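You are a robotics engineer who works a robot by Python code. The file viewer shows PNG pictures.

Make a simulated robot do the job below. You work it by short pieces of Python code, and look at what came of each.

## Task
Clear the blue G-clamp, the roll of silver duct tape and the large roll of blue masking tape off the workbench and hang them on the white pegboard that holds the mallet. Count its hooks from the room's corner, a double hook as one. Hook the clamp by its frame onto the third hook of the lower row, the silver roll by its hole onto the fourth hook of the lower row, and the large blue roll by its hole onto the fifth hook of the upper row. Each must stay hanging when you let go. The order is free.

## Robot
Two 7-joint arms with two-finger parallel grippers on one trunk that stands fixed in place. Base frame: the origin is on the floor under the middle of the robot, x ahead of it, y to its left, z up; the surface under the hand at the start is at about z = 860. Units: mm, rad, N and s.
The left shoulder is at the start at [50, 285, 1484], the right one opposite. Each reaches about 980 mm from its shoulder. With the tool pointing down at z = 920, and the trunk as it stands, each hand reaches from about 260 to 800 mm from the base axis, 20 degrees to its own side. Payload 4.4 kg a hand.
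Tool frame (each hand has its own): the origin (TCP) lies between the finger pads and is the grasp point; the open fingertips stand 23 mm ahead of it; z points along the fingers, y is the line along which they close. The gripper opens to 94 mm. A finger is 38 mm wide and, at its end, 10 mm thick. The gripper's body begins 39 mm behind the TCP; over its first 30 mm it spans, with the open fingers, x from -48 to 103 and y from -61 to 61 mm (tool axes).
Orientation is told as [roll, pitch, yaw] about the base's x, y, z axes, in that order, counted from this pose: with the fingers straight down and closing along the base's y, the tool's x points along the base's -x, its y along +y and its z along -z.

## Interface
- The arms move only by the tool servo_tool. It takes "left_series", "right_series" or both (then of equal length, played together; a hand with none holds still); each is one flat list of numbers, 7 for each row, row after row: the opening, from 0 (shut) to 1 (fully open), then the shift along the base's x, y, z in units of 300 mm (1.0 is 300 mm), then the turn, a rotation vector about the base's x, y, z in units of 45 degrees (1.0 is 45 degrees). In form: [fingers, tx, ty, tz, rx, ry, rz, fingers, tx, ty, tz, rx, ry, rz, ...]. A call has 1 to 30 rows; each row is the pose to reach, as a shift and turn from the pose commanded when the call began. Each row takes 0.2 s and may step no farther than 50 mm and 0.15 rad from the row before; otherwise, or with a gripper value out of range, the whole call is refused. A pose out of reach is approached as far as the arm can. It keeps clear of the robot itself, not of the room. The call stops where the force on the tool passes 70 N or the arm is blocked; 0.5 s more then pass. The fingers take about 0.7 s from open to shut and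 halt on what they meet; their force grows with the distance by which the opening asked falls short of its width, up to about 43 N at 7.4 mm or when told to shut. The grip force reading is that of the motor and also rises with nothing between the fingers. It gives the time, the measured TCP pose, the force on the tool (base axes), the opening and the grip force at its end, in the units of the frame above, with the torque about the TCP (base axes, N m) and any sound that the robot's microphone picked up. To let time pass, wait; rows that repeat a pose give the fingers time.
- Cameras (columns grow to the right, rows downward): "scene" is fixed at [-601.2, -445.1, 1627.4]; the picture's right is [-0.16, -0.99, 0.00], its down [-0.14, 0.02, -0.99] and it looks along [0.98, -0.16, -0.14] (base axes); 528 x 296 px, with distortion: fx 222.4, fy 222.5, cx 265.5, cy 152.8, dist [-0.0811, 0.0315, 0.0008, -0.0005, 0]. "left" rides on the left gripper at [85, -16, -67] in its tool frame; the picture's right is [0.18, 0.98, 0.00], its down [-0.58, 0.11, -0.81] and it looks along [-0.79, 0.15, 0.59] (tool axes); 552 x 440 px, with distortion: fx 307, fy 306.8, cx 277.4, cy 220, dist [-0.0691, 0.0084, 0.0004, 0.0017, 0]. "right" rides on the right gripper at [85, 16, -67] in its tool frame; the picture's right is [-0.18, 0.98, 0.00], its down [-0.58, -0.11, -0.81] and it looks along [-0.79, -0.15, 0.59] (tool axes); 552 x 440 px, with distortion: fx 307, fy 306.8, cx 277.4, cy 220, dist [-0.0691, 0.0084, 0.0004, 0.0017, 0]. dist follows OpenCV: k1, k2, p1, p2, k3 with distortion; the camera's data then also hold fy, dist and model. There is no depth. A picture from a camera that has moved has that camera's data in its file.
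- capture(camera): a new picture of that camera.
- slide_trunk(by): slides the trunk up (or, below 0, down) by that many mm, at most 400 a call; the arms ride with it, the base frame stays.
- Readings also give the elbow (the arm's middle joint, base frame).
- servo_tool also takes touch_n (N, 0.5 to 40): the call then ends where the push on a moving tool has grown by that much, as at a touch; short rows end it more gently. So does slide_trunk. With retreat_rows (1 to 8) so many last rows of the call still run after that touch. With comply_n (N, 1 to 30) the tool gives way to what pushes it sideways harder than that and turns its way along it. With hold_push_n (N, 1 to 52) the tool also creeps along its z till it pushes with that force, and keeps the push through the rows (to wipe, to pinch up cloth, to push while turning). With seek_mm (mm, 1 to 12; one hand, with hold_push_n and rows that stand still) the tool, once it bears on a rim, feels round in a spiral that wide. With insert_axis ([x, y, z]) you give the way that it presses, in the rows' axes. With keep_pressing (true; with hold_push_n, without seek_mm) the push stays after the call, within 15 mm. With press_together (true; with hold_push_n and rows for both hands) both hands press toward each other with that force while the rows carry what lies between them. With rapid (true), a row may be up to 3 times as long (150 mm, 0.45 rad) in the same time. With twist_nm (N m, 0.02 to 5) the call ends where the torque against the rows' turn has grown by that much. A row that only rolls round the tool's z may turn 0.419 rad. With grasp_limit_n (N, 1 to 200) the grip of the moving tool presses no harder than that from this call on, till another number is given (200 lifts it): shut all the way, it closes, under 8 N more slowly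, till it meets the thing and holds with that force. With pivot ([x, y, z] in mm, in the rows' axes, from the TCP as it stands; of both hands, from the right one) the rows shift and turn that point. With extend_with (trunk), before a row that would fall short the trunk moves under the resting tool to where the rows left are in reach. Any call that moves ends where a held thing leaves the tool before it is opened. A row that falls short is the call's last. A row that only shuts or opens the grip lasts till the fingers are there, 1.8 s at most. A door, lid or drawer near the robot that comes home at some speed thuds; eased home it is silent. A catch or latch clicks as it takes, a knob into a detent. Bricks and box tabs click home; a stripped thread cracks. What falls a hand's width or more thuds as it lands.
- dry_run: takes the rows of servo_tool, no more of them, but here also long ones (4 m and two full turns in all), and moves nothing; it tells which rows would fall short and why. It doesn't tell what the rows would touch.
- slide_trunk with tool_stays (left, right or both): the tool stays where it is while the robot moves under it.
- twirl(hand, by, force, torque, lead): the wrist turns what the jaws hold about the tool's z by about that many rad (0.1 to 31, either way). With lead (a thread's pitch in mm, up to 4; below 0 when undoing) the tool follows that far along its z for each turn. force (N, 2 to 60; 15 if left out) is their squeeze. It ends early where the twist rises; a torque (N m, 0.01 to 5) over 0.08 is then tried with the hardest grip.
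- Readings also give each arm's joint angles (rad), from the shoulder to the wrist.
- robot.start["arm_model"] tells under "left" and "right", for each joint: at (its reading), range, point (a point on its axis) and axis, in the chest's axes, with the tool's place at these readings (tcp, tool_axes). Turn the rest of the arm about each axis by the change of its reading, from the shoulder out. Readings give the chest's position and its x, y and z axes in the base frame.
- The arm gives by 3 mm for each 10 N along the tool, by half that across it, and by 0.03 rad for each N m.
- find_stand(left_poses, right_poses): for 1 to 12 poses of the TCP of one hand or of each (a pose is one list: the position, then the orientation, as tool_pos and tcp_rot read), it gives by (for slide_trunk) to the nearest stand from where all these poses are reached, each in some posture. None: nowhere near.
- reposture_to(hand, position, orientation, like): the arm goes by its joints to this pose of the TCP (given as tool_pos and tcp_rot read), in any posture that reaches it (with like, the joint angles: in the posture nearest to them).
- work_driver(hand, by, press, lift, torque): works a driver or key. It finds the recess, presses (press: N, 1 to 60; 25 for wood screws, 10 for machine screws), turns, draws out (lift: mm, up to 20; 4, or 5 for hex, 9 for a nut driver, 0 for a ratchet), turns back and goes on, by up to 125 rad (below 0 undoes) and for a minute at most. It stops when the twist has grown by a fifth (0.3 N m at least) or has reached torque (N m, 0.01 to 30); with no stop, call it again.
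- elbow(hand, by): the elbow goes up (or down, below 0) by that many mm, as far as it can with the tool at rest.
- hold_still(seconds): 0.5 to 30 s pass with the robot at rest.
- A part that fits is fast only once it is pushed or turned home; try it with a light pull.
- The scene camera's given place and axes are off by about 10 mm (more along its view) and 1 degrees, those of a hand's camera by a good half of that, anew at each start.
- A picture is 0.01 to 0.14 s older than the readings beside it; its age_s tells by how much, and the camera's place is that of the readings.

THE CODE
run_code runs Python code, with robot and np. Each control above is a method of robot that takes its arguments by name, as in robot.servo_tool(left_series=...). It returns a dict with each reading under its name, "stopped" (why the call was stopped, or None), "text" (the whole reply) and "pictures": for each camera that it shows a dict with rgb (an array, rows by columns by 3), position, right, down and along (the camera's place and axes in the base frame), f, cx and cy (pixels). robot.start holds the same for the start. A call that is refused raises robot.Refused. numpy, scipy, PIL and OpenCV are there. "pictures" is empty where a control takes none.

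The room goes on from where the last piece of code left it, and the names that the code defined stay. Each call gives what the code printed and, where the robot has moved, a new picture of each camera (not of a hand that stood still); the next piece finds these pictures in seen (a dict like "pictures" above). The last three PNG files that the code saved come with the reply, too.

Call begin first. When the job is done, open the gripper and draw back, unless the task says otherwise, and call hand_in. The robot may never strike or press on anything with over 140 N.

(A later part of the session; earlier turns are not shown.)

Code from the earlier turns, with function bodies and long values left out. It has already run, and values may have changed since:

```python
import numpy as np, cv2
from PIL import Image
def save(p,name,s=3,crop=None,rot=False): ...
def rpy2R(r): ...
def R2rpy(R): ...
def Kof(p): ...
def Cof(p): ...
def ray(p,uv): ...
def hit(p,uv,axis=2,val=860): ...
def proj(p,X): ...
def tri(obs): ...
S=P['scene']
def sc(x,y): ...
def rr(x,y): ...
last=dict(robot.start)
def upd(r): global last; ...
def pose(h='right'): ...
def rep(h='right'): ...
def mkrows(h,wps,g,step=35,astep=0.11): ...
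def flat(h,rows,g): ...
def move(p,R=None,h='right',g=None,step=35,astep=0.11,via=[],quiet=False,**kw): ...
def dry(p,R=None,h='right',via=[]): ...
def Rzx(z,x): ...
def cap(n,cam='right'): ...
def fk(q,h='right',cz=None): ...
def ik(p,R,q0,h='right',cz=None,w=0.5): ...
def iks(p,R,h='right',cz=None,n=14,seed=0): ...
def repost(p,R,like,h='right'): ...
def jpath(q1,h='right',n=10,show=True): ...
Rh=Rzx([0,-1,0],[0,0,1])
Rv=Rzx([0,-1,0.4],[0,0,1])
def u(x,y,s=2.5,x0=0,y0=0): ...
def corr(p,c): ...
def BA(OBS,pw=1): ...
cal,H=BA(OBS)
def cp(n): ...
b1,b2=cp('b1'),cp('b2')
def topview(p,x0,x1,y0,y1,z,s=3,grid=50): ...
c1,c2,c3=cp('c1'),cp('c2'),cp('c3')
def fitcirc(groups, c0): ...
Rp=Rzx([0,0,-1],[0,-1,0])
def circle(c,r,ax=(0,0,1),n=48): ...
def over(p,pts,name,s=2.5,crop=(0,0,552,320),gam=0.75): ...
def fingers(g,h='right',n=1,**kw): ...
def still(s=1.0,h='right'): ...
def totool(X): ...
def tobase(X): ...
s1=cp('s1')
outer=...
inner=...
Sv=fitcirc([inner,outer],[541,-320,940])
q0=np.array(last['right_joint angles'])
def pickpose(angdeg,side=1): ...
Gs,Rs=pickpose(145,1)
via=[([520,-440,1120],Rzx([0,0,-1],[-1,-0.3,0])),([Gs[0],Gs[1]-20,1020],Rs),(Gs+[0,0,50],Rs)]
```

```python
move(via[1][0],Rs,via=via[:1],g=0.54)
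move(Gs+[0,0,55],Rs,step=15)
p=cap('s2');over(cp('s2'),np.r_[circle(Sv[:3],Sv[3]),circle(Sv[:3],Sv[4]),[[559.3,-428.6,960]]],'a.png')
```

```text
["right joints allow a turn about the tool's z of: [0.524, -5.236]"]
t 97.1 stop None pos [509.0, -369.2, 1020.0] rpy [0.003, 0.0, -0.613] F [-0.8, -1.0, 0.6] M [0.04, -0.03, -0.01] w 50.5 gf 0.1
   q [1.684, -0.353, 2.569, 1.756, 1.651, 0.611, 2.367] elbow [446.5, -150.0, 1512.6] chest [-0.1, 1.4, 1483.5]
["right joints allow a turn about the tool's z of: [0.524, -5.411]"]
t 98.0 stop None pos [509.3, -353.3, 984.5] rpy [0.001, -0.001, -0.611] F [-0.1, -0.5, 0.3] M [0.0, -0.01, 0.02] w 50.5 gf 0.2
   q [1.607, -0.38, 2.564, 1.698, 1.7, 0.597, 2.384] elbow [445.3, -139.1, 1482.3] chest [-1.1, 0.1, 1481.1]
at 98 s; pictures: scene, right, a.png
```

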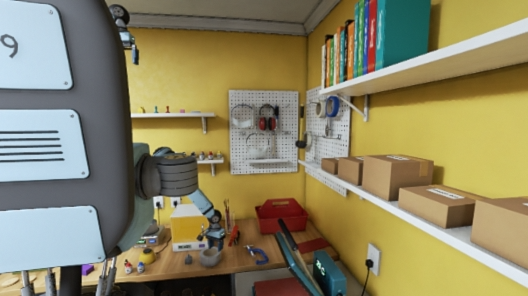

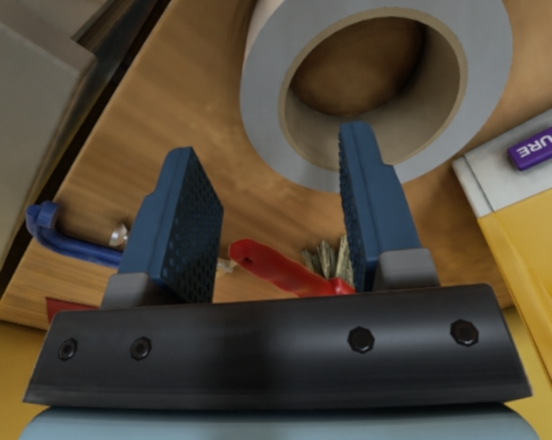

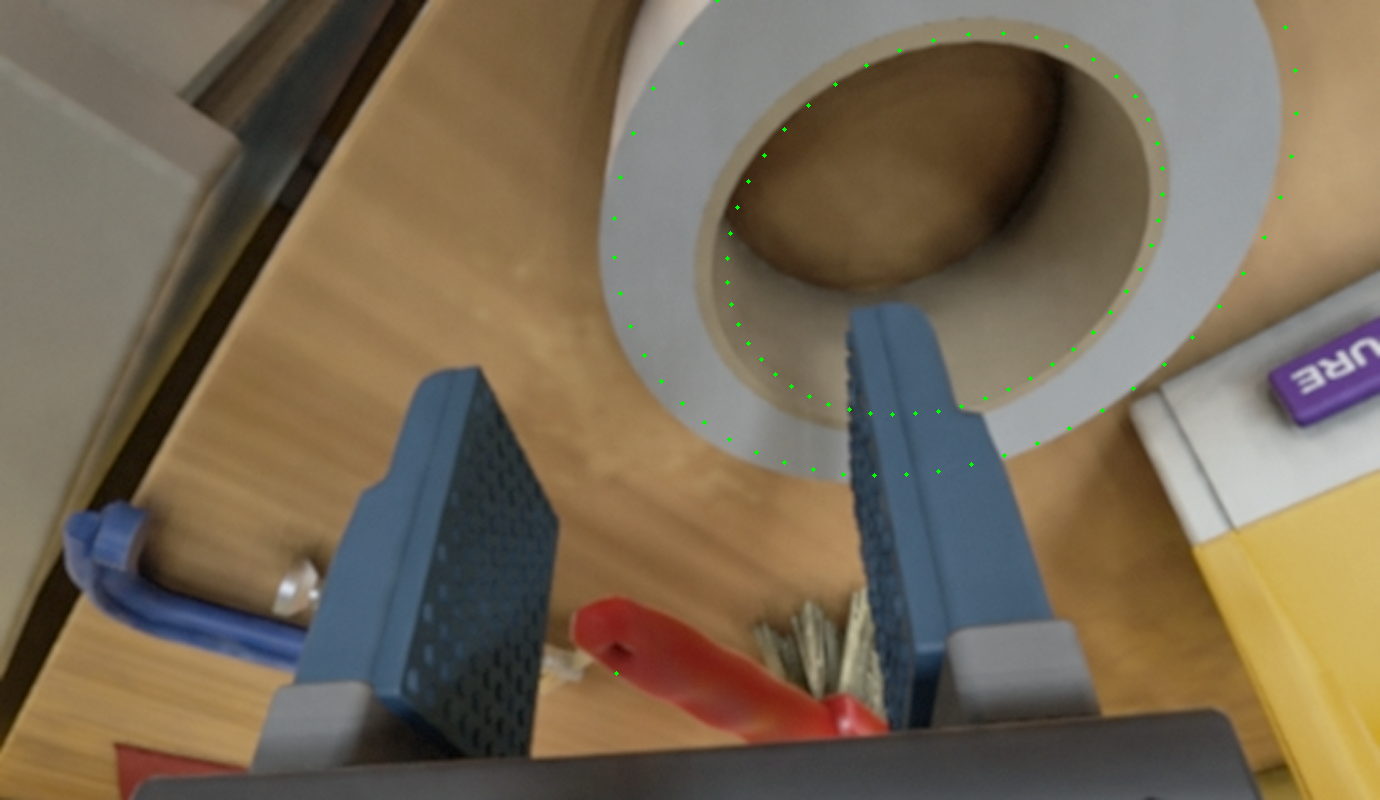

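```python
s2=cp('s2')
o2=[(s2,u(*a)) for a in [(598,245),(1282,105),(820,478),(660,398),(1150,375),(1240,255),(680,45)]]
i2=[(s2,u(*a)) for a in [(713,260),(1151,175),(985,42),(810,100),(790,398),(1080,340)]]
Sv=fitcirc([inner[:4]+i2,outer[:6]+o2],Sv[:3])
print('brush hole',tri([(b1,u(673,608)),(s1,u(708,184)),(s2,u(618,654))]))
Gs,Rs=pickpose(145,1);Gs[2]=Sv[2]-1;print(Gs)
move(Gs+[0,0,30],Rs,step=10)
move(Gs,Rs,step=4,touch_n=4)
if not last['stopped']:
    p=cap('s3')
    fingers(0,n=3,grasp_limit_n=40)
    p0,_=pose()
    move(p0+[0,0,30],Rs,step=8)
    move(p0+[0,-5,110],Rs,step=20)
    still()
    p=cap('s4');cs=np.array([0,45.5,-1.]);over(cp('s4'),tobase(np.r_[circle(cs,38),circle(cs,58)]),'a.png')
```

```text
[ 534.82 -316.02  929.2    38.06   57.76] rms 0.588767437282875
brush hole (array([ 557.78, -426.17,  957.07]), [2.2, 2.6, 1.0])
[ 508.72 -353.29  928.2 ]
["right joints allow a turn about the tool's z of: [0.524, -5.411]"]
t 98.8 stop None pos [508.4, -352.0, 957.5] rpy [-0.003, 0.009, -0.61] F [0.4, -0.2, -0.5] M [0.01, -0.01, 0.02] w 50.5 gf 0.1
   q [1.55, -0.365, 2.564, 1.639, 1.698, 0.583, 2.402] elbow [445.1, -152.0, 1457.7] chest [-1.1, -0.3, 1481.0]
["right joints allow a turn about the tool's z of: [0.524, -5.411]"]
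t 100.8 stop None pos [510.9, -353.7, 928.2] rpy [0.001, 0.002, -0.611] F [1.3, -0.7, -0.1] M [0.0, -0.03, -0.01] w 50.5 gf 0.1
   q [1.489, -0.342, 2.562, 1.574, 1.724, 0.559, 2.393] elbow [447.5, -152.4, 1429.7] chest [-1.0, -0.3, 1481.0]
t 102.0 stop None pos [510.5, -353.8, 928.3] rpy [-0.001, 0.002, -0.611] F [0.8, 0.0, 0.0] M [-0.04, 0.06, -0.03] w 22.9 gf 43.1
   q [1.489, -0.342, 2.562, 1.574, 1.724, 0.557, 2.393] elbow [447.5, -152.4, 1429.7] chest [-1.1, -0.2, 1481.0]
["right joints allow a turn about the tool's z of: [0.524, -5.236]"]
t 103.2 stop None pos [508.3, -353.1, 957.9] rpy [-0.003, -0.008, -0.611] F [0.2, 0.4, -2.2] M [-0.06, 0.08, -0.01] w 22.9 gf 42.9
   q [1.55, -0.368, 2.559, 1.646, 1.73, 0.578, 2.377] elbow [444.3, -144.7, 1454.0] chest [-0.9, -0.3, 1481.0]
["right joints allow a turn about the tool's z of: [0.524, -5.411]"]
t 104.6 stop None pos [511.2, -359.7, 1038.0] rpy [0.002, -0.002, -0.612] F [0.1, -1.1, -2.9] M [-0.09, 0.06, -0.01] w 22.9 gf 42.8
   q [1.705, -0.417, 2.529, 1.791, 1.66, 0.663, 2.398] elbow [435.0, -127.4, 1516.3] chest [-0.9, -0.3, 1481.0]
still F [-0.5, -0.8, -2.0] M [-0.07, 0.06, 0.02] pos [511.2, -359.7, 1038.3] w 22.9
at 106 s; pictures: scene, right, a.png
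```

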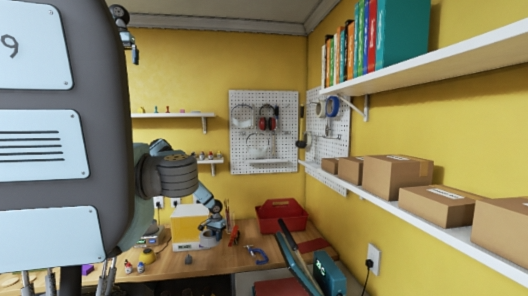

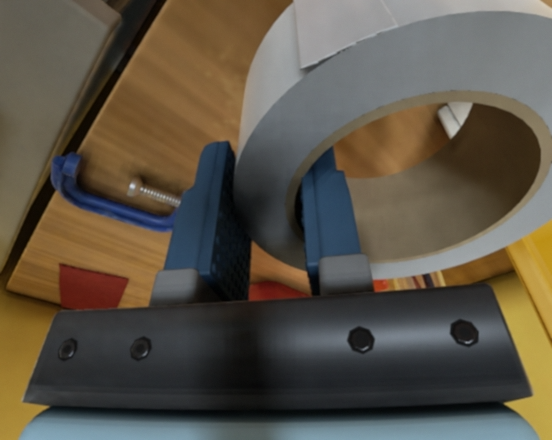

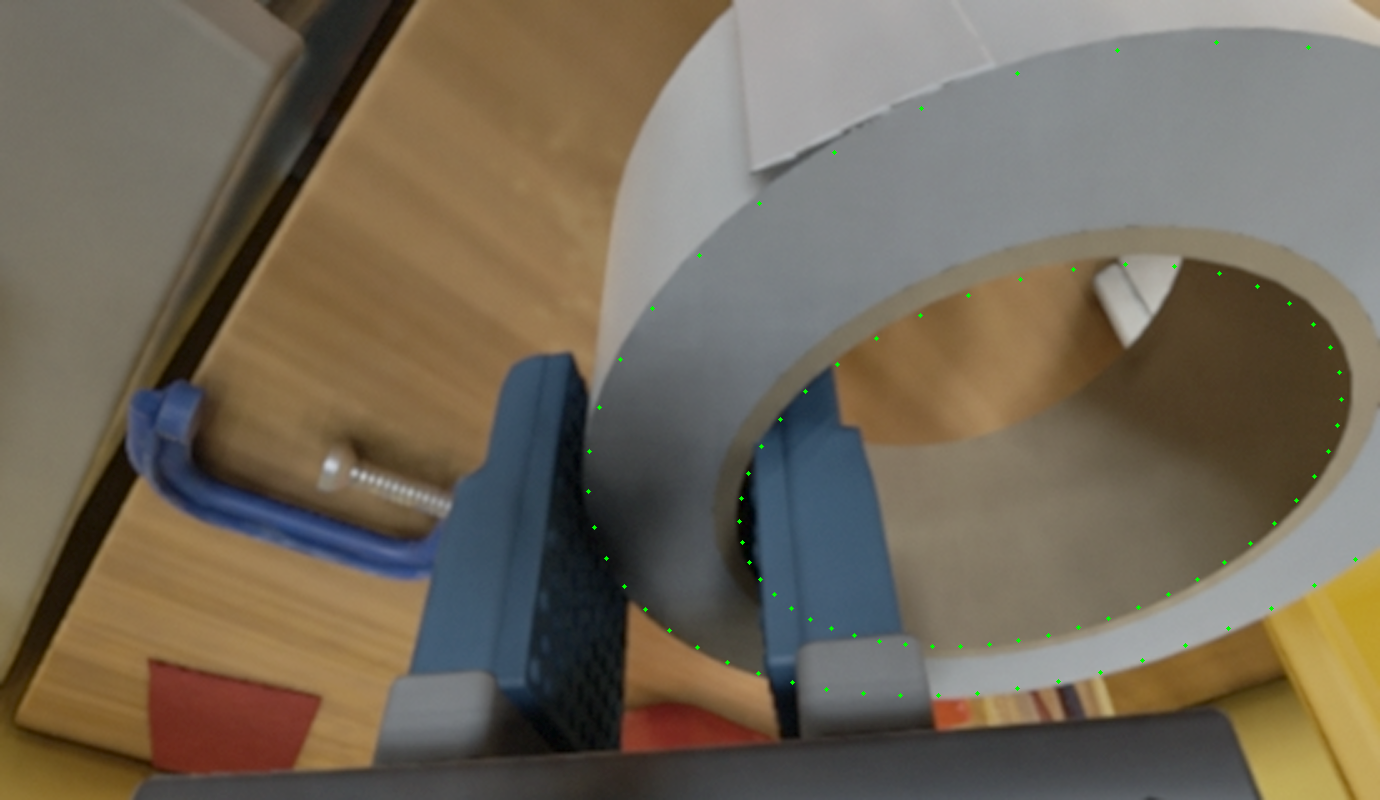

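```python
via=[([520,-450,1080],Rs),([570,-600,1250],Rzx([0,0,-1],[-1,-0.6,0])),([580,-680,1420],Rzx([0,-0.5,-1],[0,-1,0])),([545,-800,1560],Rh)]
r=dry([538,-835,1560],Rh,via=via)
if 'every row' in r['text']:
    move([538,-835,1560],Rh,via=via,step=30,astep=0.09)
    still()
    p=cap('s5');over(cp('s5'),np.r_[np.array([H[k] for k in H if k[0]=='L']),tobase(circle(cs,38))],'a.png')
```

```text
every row is in reach
["right joints allow a turn about the tool's z of: [2.618, -5.411]"]
t 115.6 stop None pos [540.6, -834.1, 1559.5] rpy [0.458, 1.566, 2.028] F [0.4, 0.2, -2.4] M [0.06, -0.13, -0.02] w 22.9 gf 43.3
   q [1.644, -0.058, 1.466, 1.492, 0.679, 0.175, 0.817] elbow [467.4, -279.2, 1513.9] chest [0.3, -0.1, 1481.7]
still F [1.1, 0.3, -2.9] M [0.08, -0.12, -0.01] pos [539.3, -834.4, 1560.0] w 22.9
at 117 s; pictures: scene, right, a.png
```

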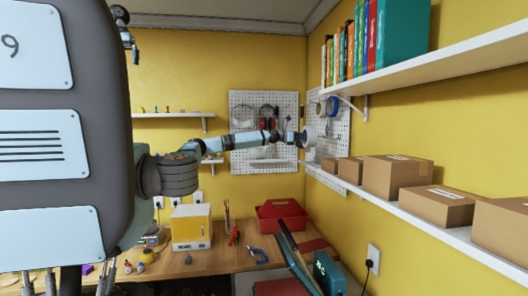

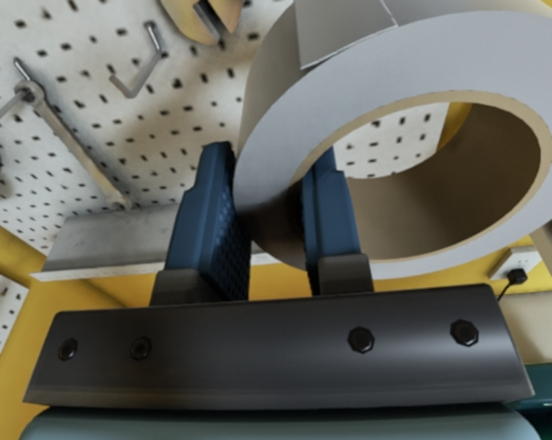

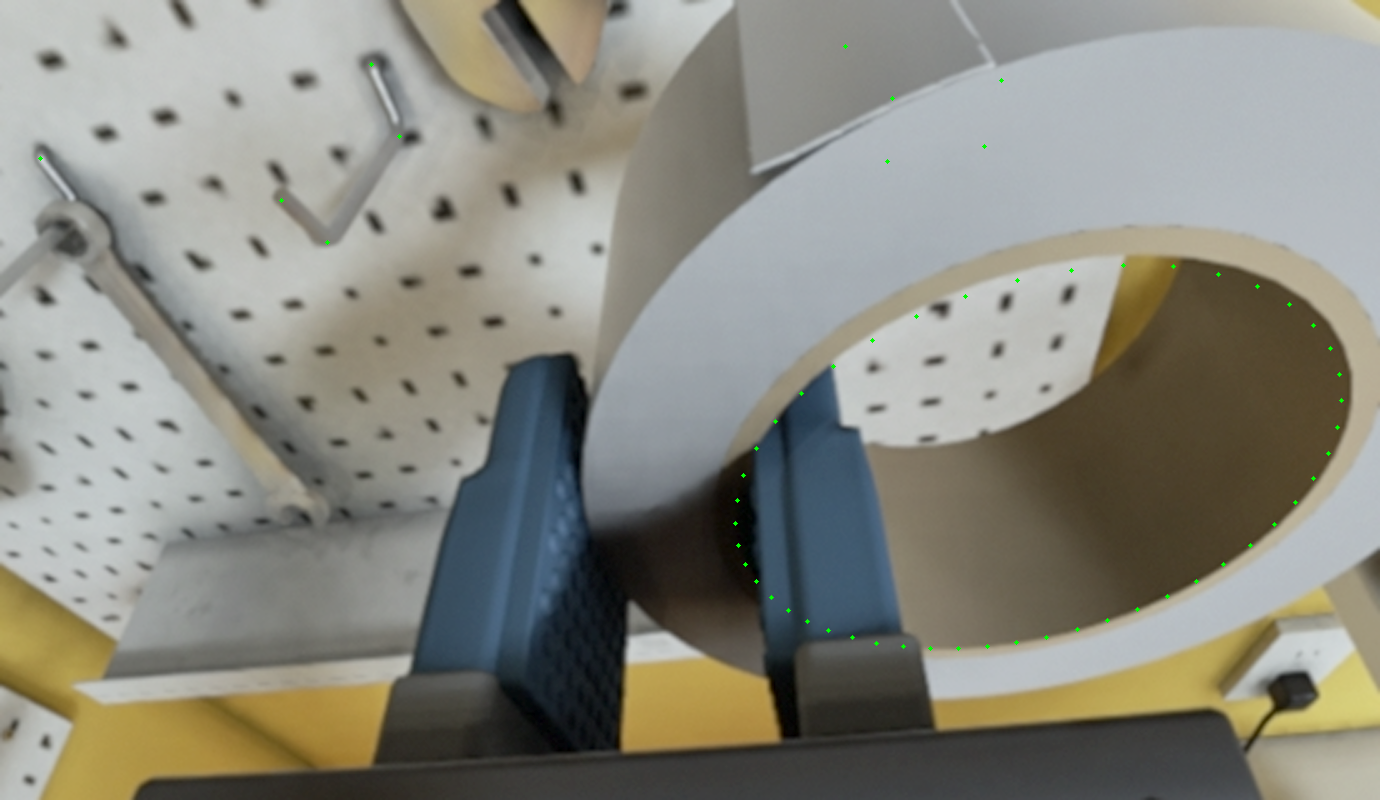

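```python
move([538,-872,1560],Rh,step=15)
move([538,-920,1560],Rh,step=5,touch_n=4)
p=cap('s6');over(cp('s6'),np.array([H[k] for k in H if k[0]=='L']),'a.png')
```

```text
["right joints allow a turn about the tool's z of: [2.618, -5.411]"]
t 117.8 stop None pos [539.5, -872.2, 1559.1] rpy [2.629, 1.571, -2.086] F [-0.9, -0.1, -2.9] M [0.09, -0.11, 0.01] w 22.9 gf 42.8
   q [1.637, 0.033, 1.457, 1.403, 0.689, 0.176, 0.827] elbow [468.5, -319.5, 1510.7] chest [1.8, -1.0, 1481.8]
["right joints allow a turn about the tool's z of: [2.618, -5.411]"]
t 120.3 stop None pos [537.3, -920.7, 1560.1] rpy [2.478, 1.569, -2.236] F [-0.5, 0.1, -2.5] M [0.05, -0.11, 0.0] w 22.9 gf 43.4
   q [1.632, 0.15, 1.447, 1.274, 0.698, 0.188, 0.838] elbow [458.2, -369.3, 1508.0] chest [1.8, -1.1, 1481.8]
at 120 s; pictures: scene, right, a.png
```

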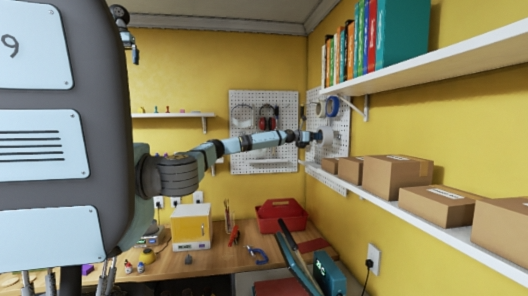

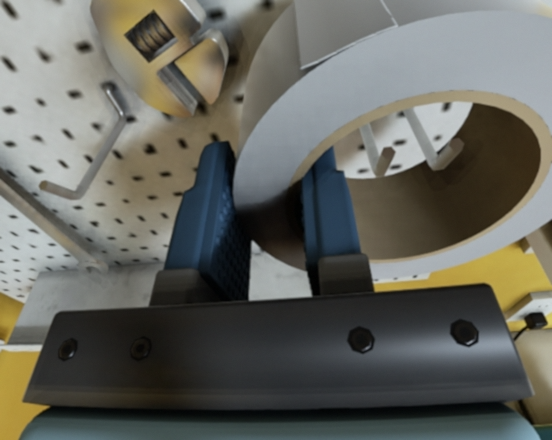

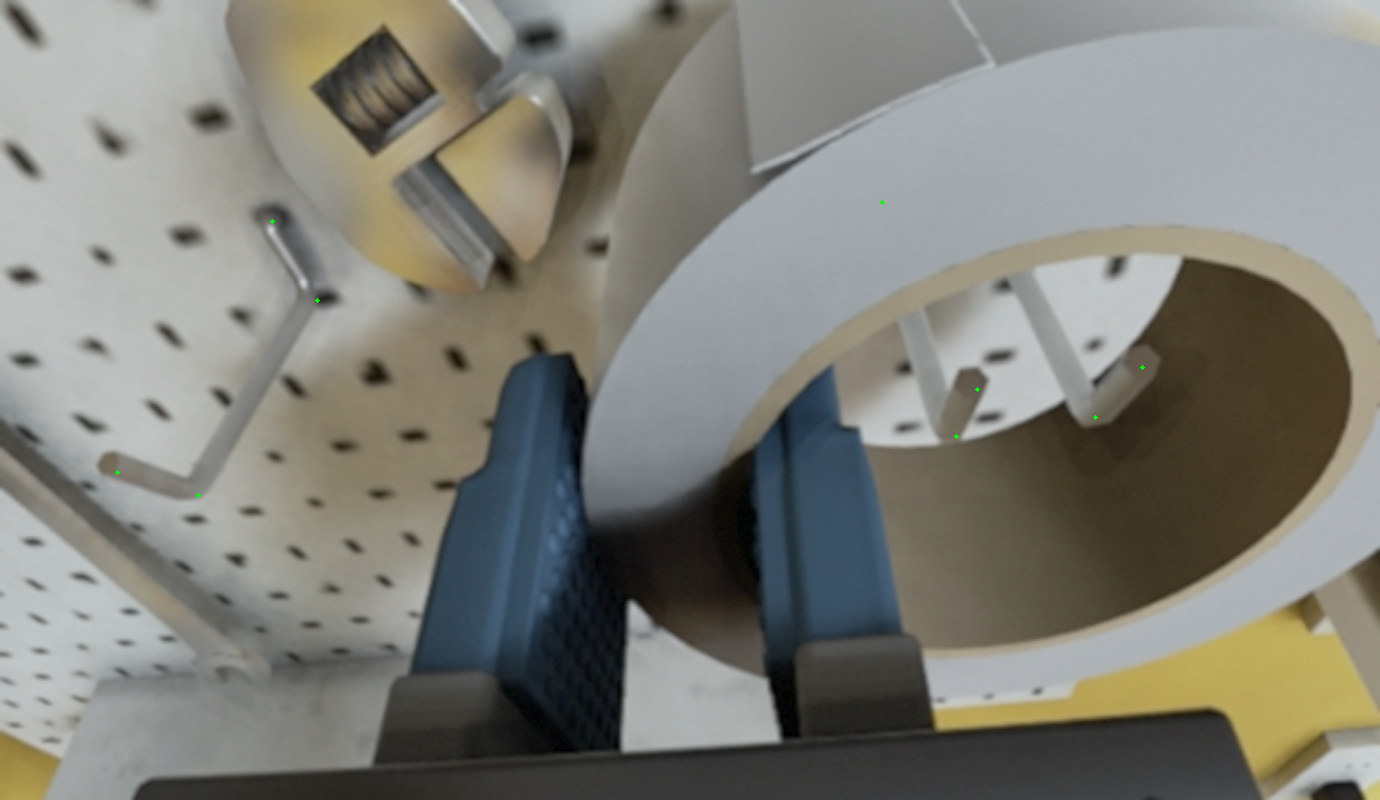

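```python
move([537.5,-958,1558],Rh,step=4,touch_n=4)
if not last['stopped']:
    move([530.5,-958,1526],Rh,step=4,touch_n=4,via=[([535,-958,1538],Rh)])
if not last['stopped']:
    still()
    move([530.5,-958,1511],Rh,step=1.2,touch_n=3)
    still()
p=cap('s7');over(cp('s7'),np.array([H[k] for k in H if k[0]=='L']),'a.png')
```

```text
["right joints allow a turn about the tool's z of: [2.443, -5.236]"]
t 123.4 stop None pos [536.2, -957.3, 1558.8] rpy [-1.139, 1.568, 0.441] F [0.5, 0.7, -3.0] M [0.07, -0.13, 0.0] w 22.9 gf 42.9
   q [1.627, 0.244, 1.436, 1.161, 0.709, 0.202, 0.855] elbow [450.7, -408.1, 1507.4] chest [1.8, -1.2, 1481.8]
["right joints allow a turn about the tool's z of: [2.443, -5.411]"]
t 125.8 stop None pos [532.3, -957.4, 1525.2] rpy [0.62, 1.565, 2.19] F [0.2, 0.5, -2.6] M [0.04, -0.12, 0.0] w 22.9 gf 42.7
   q [1.566, 0.243, 1.443, 1.183, 0.728, 0.192, 0.887] elbow [451.6, -405.6, 1480.4] chest [1.9, -1.3, 1481.8]
still F [-0.3, -0.4, -2.0] M [0.04, -0.11, 0.05] pos [529.8, -957.5, 1526.1] w 22.9
STOP stopped in row 9 (right hand): the force on the tool changed by as much as was asked; the commanded pose now lies on the row's line, as far along as the tool got
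["right joints allow a turn about the tool's z of: [2.443, -5.411]", "stopped in row 9 (right hand): the force on the tool changed by as much as was asked; the commanded pose now lies on the row's line, as far along as the tool got"]
t 129.2 stop stopped in row 9 (right hand): the force on the tool changed by as much as was asked; the commanded pose now lies on the row's line, as far along as the tool got pos [532.4, -957.3, 1519.4] rpy [2.055, 1.568, -2.659] F [0.4, -0.2, -1.9] M [0.04, -0.07, 0.0] w 22.9 gf 43.3
   q [1.543, 0.243, 1.438, 1.185, 0.735, 0.19, 0.901] elbow [452.3, -405.3, 1472.5] chest [1.7, -0.9, 1481.8]
still F [-0.1, 0.2, -2.7] M [0.05, -0.07, 0.03] pos [532.3, -957.4, 1519.4] w 22.9
at 130 s; pictures: scene, right, a.png
```

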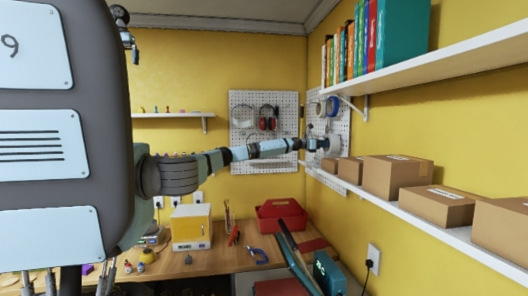

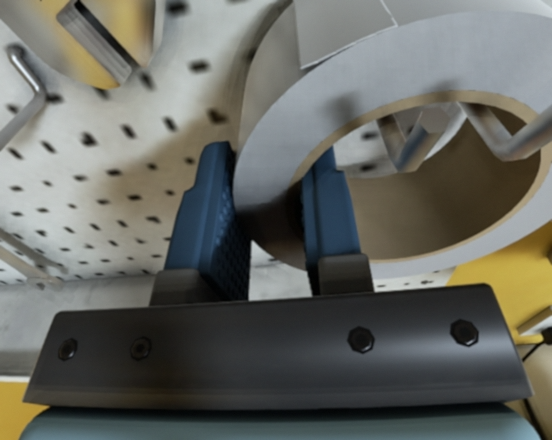

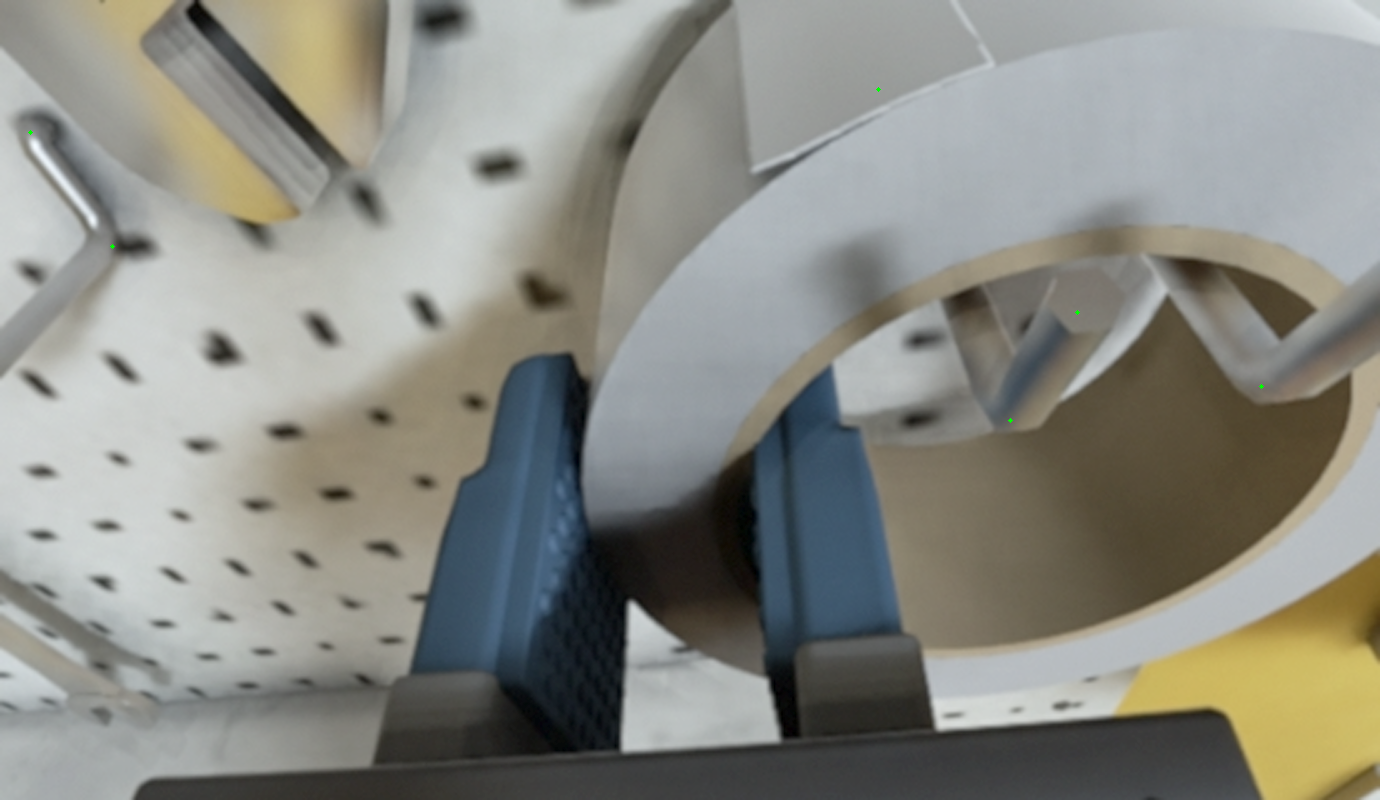

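```python
upd(robot.servo_tool(right_series=[0,-1/300,0,-1.2/300,0,0,0]*2));rep()
fingers(0.33,n=2)
fingers(0.47,n=3)
p0,_=pose()
move([p0[0],-915,p0[2]],Rh,step=5,touch_n=4)
if not last['stopped']:
    move([p0[0],-850,p0[2]],Rh,step=20)
    move([560,-770,1540],Rv,g=1.0)
    p=cap('s8');save(p,'a.png',2.5,(0,0,552,320))
```

```text
t 130.6 stop None pos [529.9, -957.9, 1519.0] rpy [2.012, 1.564, -2.698] F [1.0, -1.0, 1.3] M [0.07, 0.03, 0.02] w 22.9 gf 43.0
   q [1.541, 0.244, 1.44, 1.187, 0.735, 0.185, 0.899] elbow [454.4, -405.7, 1474.2] chest [0.1, -0.2, 1481.8]
t 131.4 stop None pos [531.1, -958.5, 1517.2] rpy [1.896, 1.564, -2.818] F [-0.3, -0.5, 0.0] M [0.01, -0.01, -0.02] w 30.8 gf 0.0
   q [1.541, 0.243, 1.442, 1.189, 0.735, 0.185, 0.899] elbow [454.4, -403.7, 1472.6] chest [0.3, -0.5, 1481.7]
t 132.8 stop None pos [531.0, -958.2, 1517.4] rpy [1.951, 1.563, -2.763] F [0.1, 0.3, 1.0] M [0.01, 0.0, 0.0] w 44.1 gf 0.1
   q [1.541, 0.243, 1.442, 1.189, 0.735, 0.185, 0.899] elbow [454.4, -403.7, 1472.6] chest [0.2, -0.4, 1481.7]
["right joints allow a turn about the tool's z of: [2.443, -5.411]"]
t 135.0 stop None pos [530.6, -915.1, 1516.7] rpy [-0.503, 1.569, 1.069] F [-0.3, 0.1, -0.5] M [0.01, 0.04, 0.03] w 44.1 gf 0.1
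   q [1.56, 0.133, 1.47, 1.321, 0.733, 0.155, 0.869] elbow [464.1, -361.6, 1476.3] chest [0.2, -0.1, 1481.7]
["right joints allow a turn about the tool's z of: [2.618, -5.585]"]
t 136.3 stop None pos [531.5, -850.3, 1518.1] rpy [-0.646, 1.567, 0.924] F [0.5, -0.1, 0.1] M [0.02, 0.01, 0.0] w 44.1 gf 0.0
   q [1.569, -0.024, 1.482, 1.494, 0.73, 0.138, 0.846] elbow [471.4, -292.4, 1483.1] chest [0.2, 1.4, 1480.5]
["right joints allow a turn about the tool's z of: [2.094, -5.76]"]
t 137.7 stop None pos [559.8, -770.7, 1539.6] rpy [-3.142, 1.189, -1.569] F [0.6, -0.1, -0.5] M [-0.02, -0.02, 0.01] w 94.3 gf 0.0
   q [1.108, -0.044, 1.005, 1.566, 0.784, 0.305, 1.183] elbow [431.2, -284.4, 1302.6] chest [0.4, -0.2, 1481.8]
at 138 s; pictures: scene, right, a.png
```

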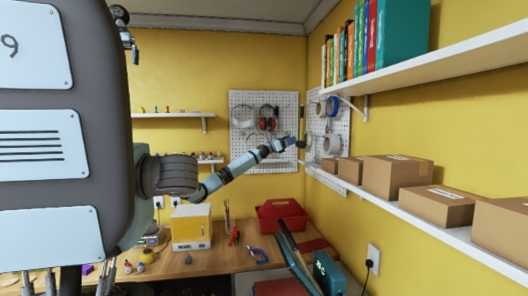

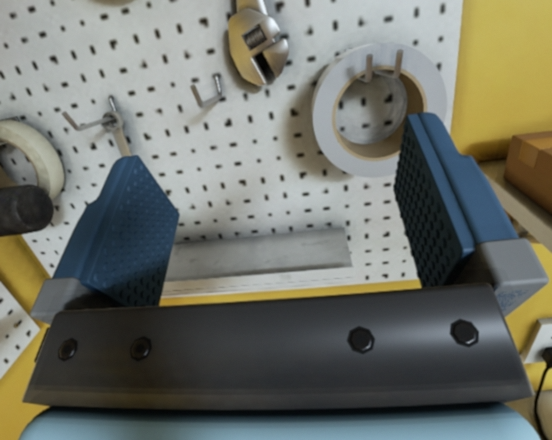

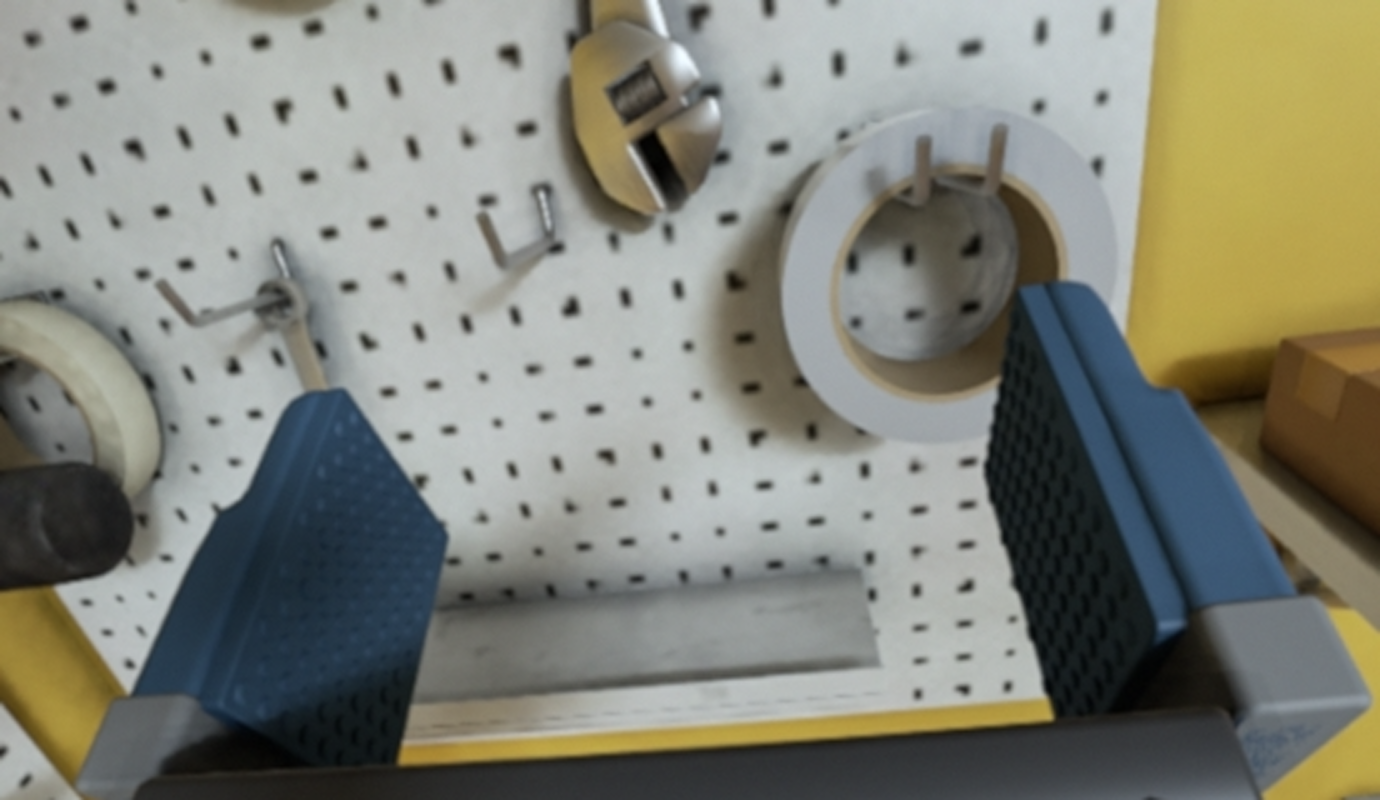

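```python
s8=cp('s8');s6=cp('s6');s5=cp('s5');s7=cp('s7');V={k:cp(k) for k in ('v1','v2','v3','v4','v5','v6')}
print('tray back',hit(s8,u(861,570),1,-1026),hit(V['v3'],u(785,577),1,-1026),hit(V['v2'],u(485,572),1,-1026))
print('tray lip L',tri([(V['v2'],u(428,655)),(s5,u(75,686))]))
print('wrench tip',tri([(s8,u(657,211)),(s6,u(482,288)),(s7,u(297,216)),(V['v2'],u(999,144)),(V['v5'],u(548,389))]))
print('wrench win',tri([(s8,u(606,89)),(s6,u(313,91)),(V['v3'],u(499,104))]))
c1,c2,c3,b1,b2=[cp(k) for k in ('c1','c2','c3','b1','b2')]
ims=[topview(p,430,650,-650,-490,893,4,25) for p in (c1,b2)]
Image.fromarray(np.hstack(ims)).save('a.png')
r=dry([560,-640,1400],Rp,via=[([565,-740,1520],Rh)])
```

```text
tray back [  515.41 -1026.    1358.28] [  516.63 -1026.    1354.21] [  882.79 -1026.    1356.82]
tray lip L (array([ 875.16, -921.91, 1378.11]), [2.0, 2.0])
wrench tip (array([ 584.83, -999.17, 1555.48]), [2.2, 0.6, 0.9, 0.6, 0.7])
wrench win (array([ 597.45, -997.27, 1602.12]), [0.6, 0.3, 0.9])
every row is in reach
at 138 s; pictures: scene, a.png
```

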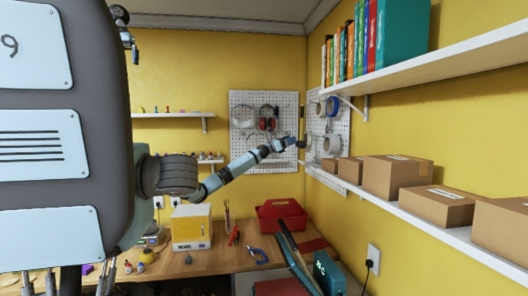

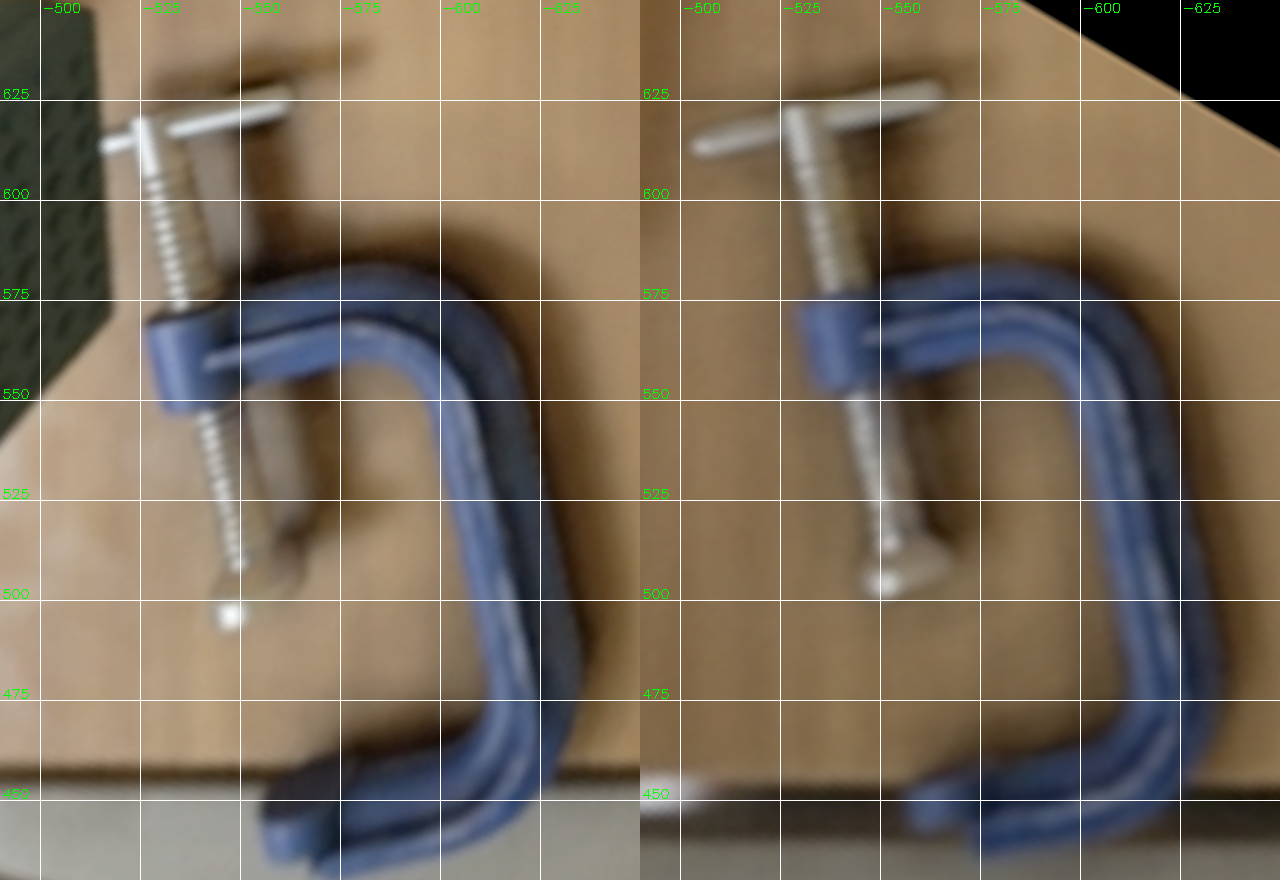

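```python
move([560,-640,1400],Rp,via=[([565,-740,1520],Rh)])
Rk=Rzx([0.1,-0.45,-0.9],[0,-1,0])
r=dry([530,-610,1020],Rk)
if 'every row' in r['text']:
    move([530,-610,1020],Rk)
    p=cap('k1');over(cp('k1'),[],'a.png')
    Image.fromarray(topview(cp('k1'),420,650,-660,-480,892,5,25)).save('b.png')
```

```text
["right joints allow a turn about the tool's z of: [2.793, -3.84]"]
t 142.6 stop None pos [559.8, -639.2, 1397.5] rpy [0.004, 0.0, 1.569] F [-0.2, 0.1, -0.2] M [0.02, 0.0, 0.0] w 94.3 gf 0.1
   q [2.164, -0.003, 2.122, 1.506, 0.874, 1.166, 0.393] elbow [404.1, -300.2, 1711.2] chest [0.4, -0.2, 1481.8]
every row is in reach
["right joints allow a turn about the tool's z of: [3.316, -4.014]"]
t 146.0 stop None pos [529.7, -610.0, 1022.5] rpy [-0.12, 0.458, 1.519] F [0.0, -0.4, -0.4] M [0.02, 0.0, -0.04] w 94.3 gf 0.0
   q [1.466, -0.152, 2.257, 1.545, 1.819, 0.403, 0.012] elbow [462.9, -236.4, 1423.7] chest [0.1, 0.1, 1482.1]
at 146 s; pictures: scene, right, a.png, b.png
```

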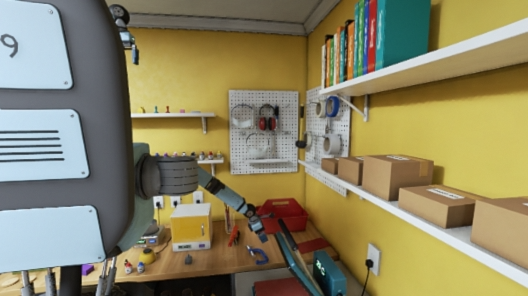

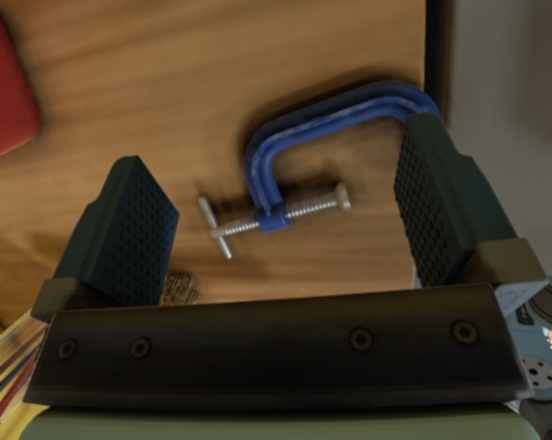

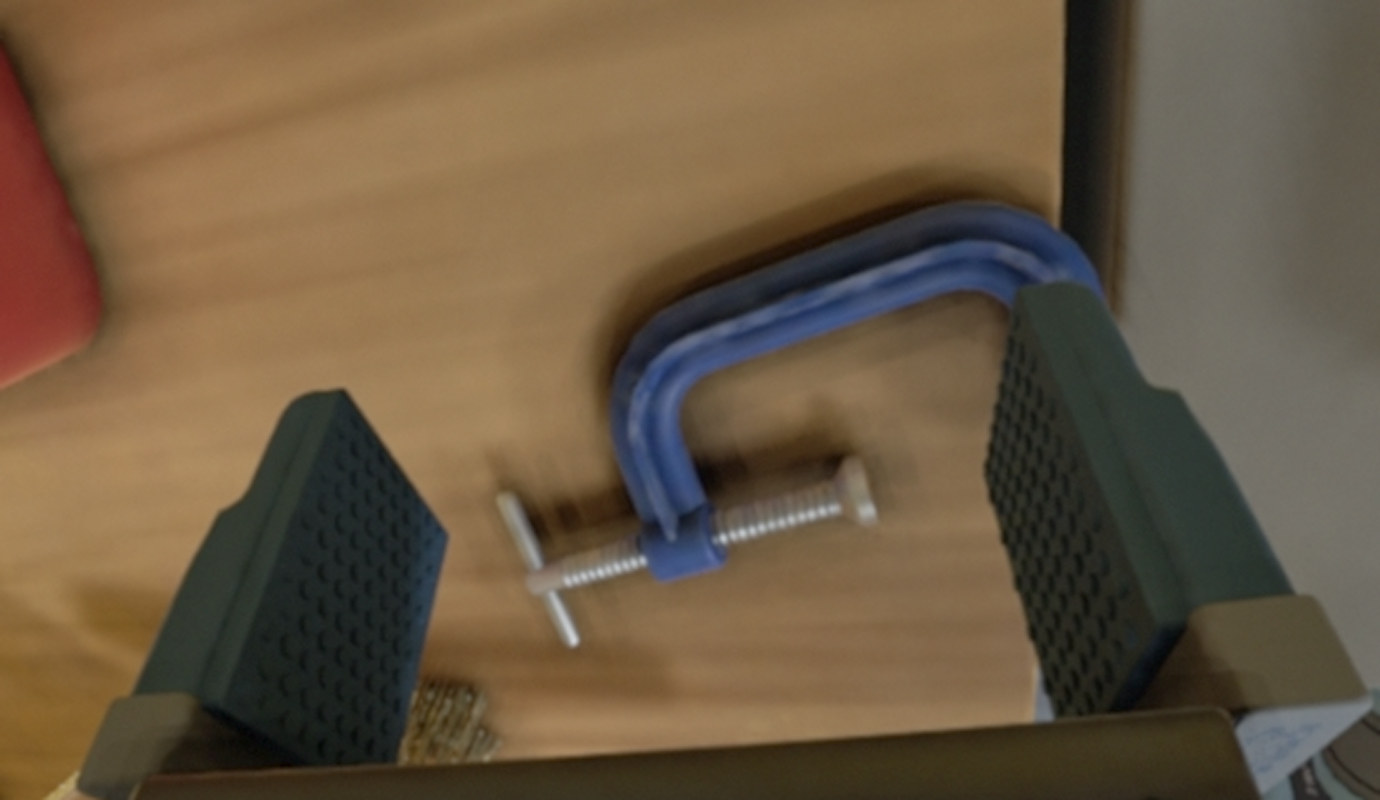

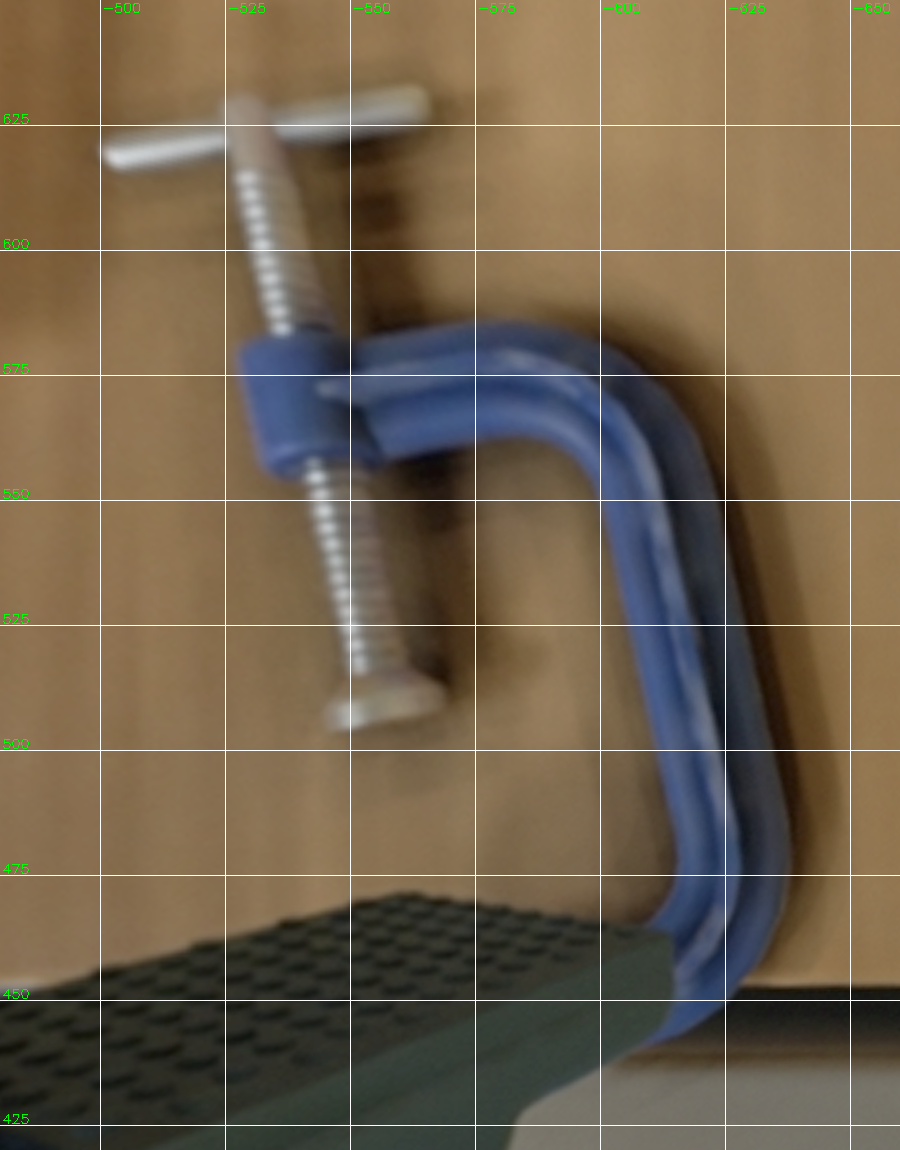

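```python
move([505,-615,1022],Rk);still(0.7);cap('k2')
a=np.radians(11.5);Rc=Rzx([0,0,-1],[-np.cos(a),-np.sin(a),0])
r=dry([455,-605,1000],Rc)
if 'every row' in r['text']:
    move([455,-605,1000],Rc);still(0.7);cap('k3')
    over(cp('k3'),[],'a.png')
    Image.fromarray(np.hstack([topview(cp(k),420,650,-660,-490,892,4,25) for k in ('k2','k3')])).save('b.png')
```

```text
["right joints allow a turn about the tool's z of: [3.665, -4.014]"]
t 147.3 stop None pos [506.2, -615.2, 1022.5] rpy [-0.129, 0.456, 1.517] F [0.7, 0.7, 1.1] M [0.01, -0.02, -0.03] w 94.3 gf 0.1
   q [1.447, -0.161, 2.238, 1.604, 1.983, 0.44, -0.136] elbow [461.5, -229.7, 1419.7] chest [0.2, 0.1, 1482.1]
still F [0.3, -0.1, 0.0] M [-0.01, 0.01, -0.01] pos [506.3, -615.2, 1022.4] w 94.3
every row is in reach
["right joints allow a turn about the tool's z of: [1.745, -4.887]"]
t 151.1 stop None pos [453.1, -604.5, 998.5] rpy [0.003, -0.006, 0.203] F [-0.6, 0.3, -0.3] M [0.0, 0.01, -0.01] w 94.3 gf 0.1
   q [1.431, -0.014, 2.25, 1.574, 1.759, 0.904, 1.262] elbow [463.0, -294.9, 1413.8] chest [0.5, 0.2, 1484.2]
still F [-0.5, 0.0, 0.3] M [-0.05, 0.02, 0.0] pos [453.2, -604.6, 998.6] w 94.3
at 152 s; pictures: scene, right, a.png, b.png
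```

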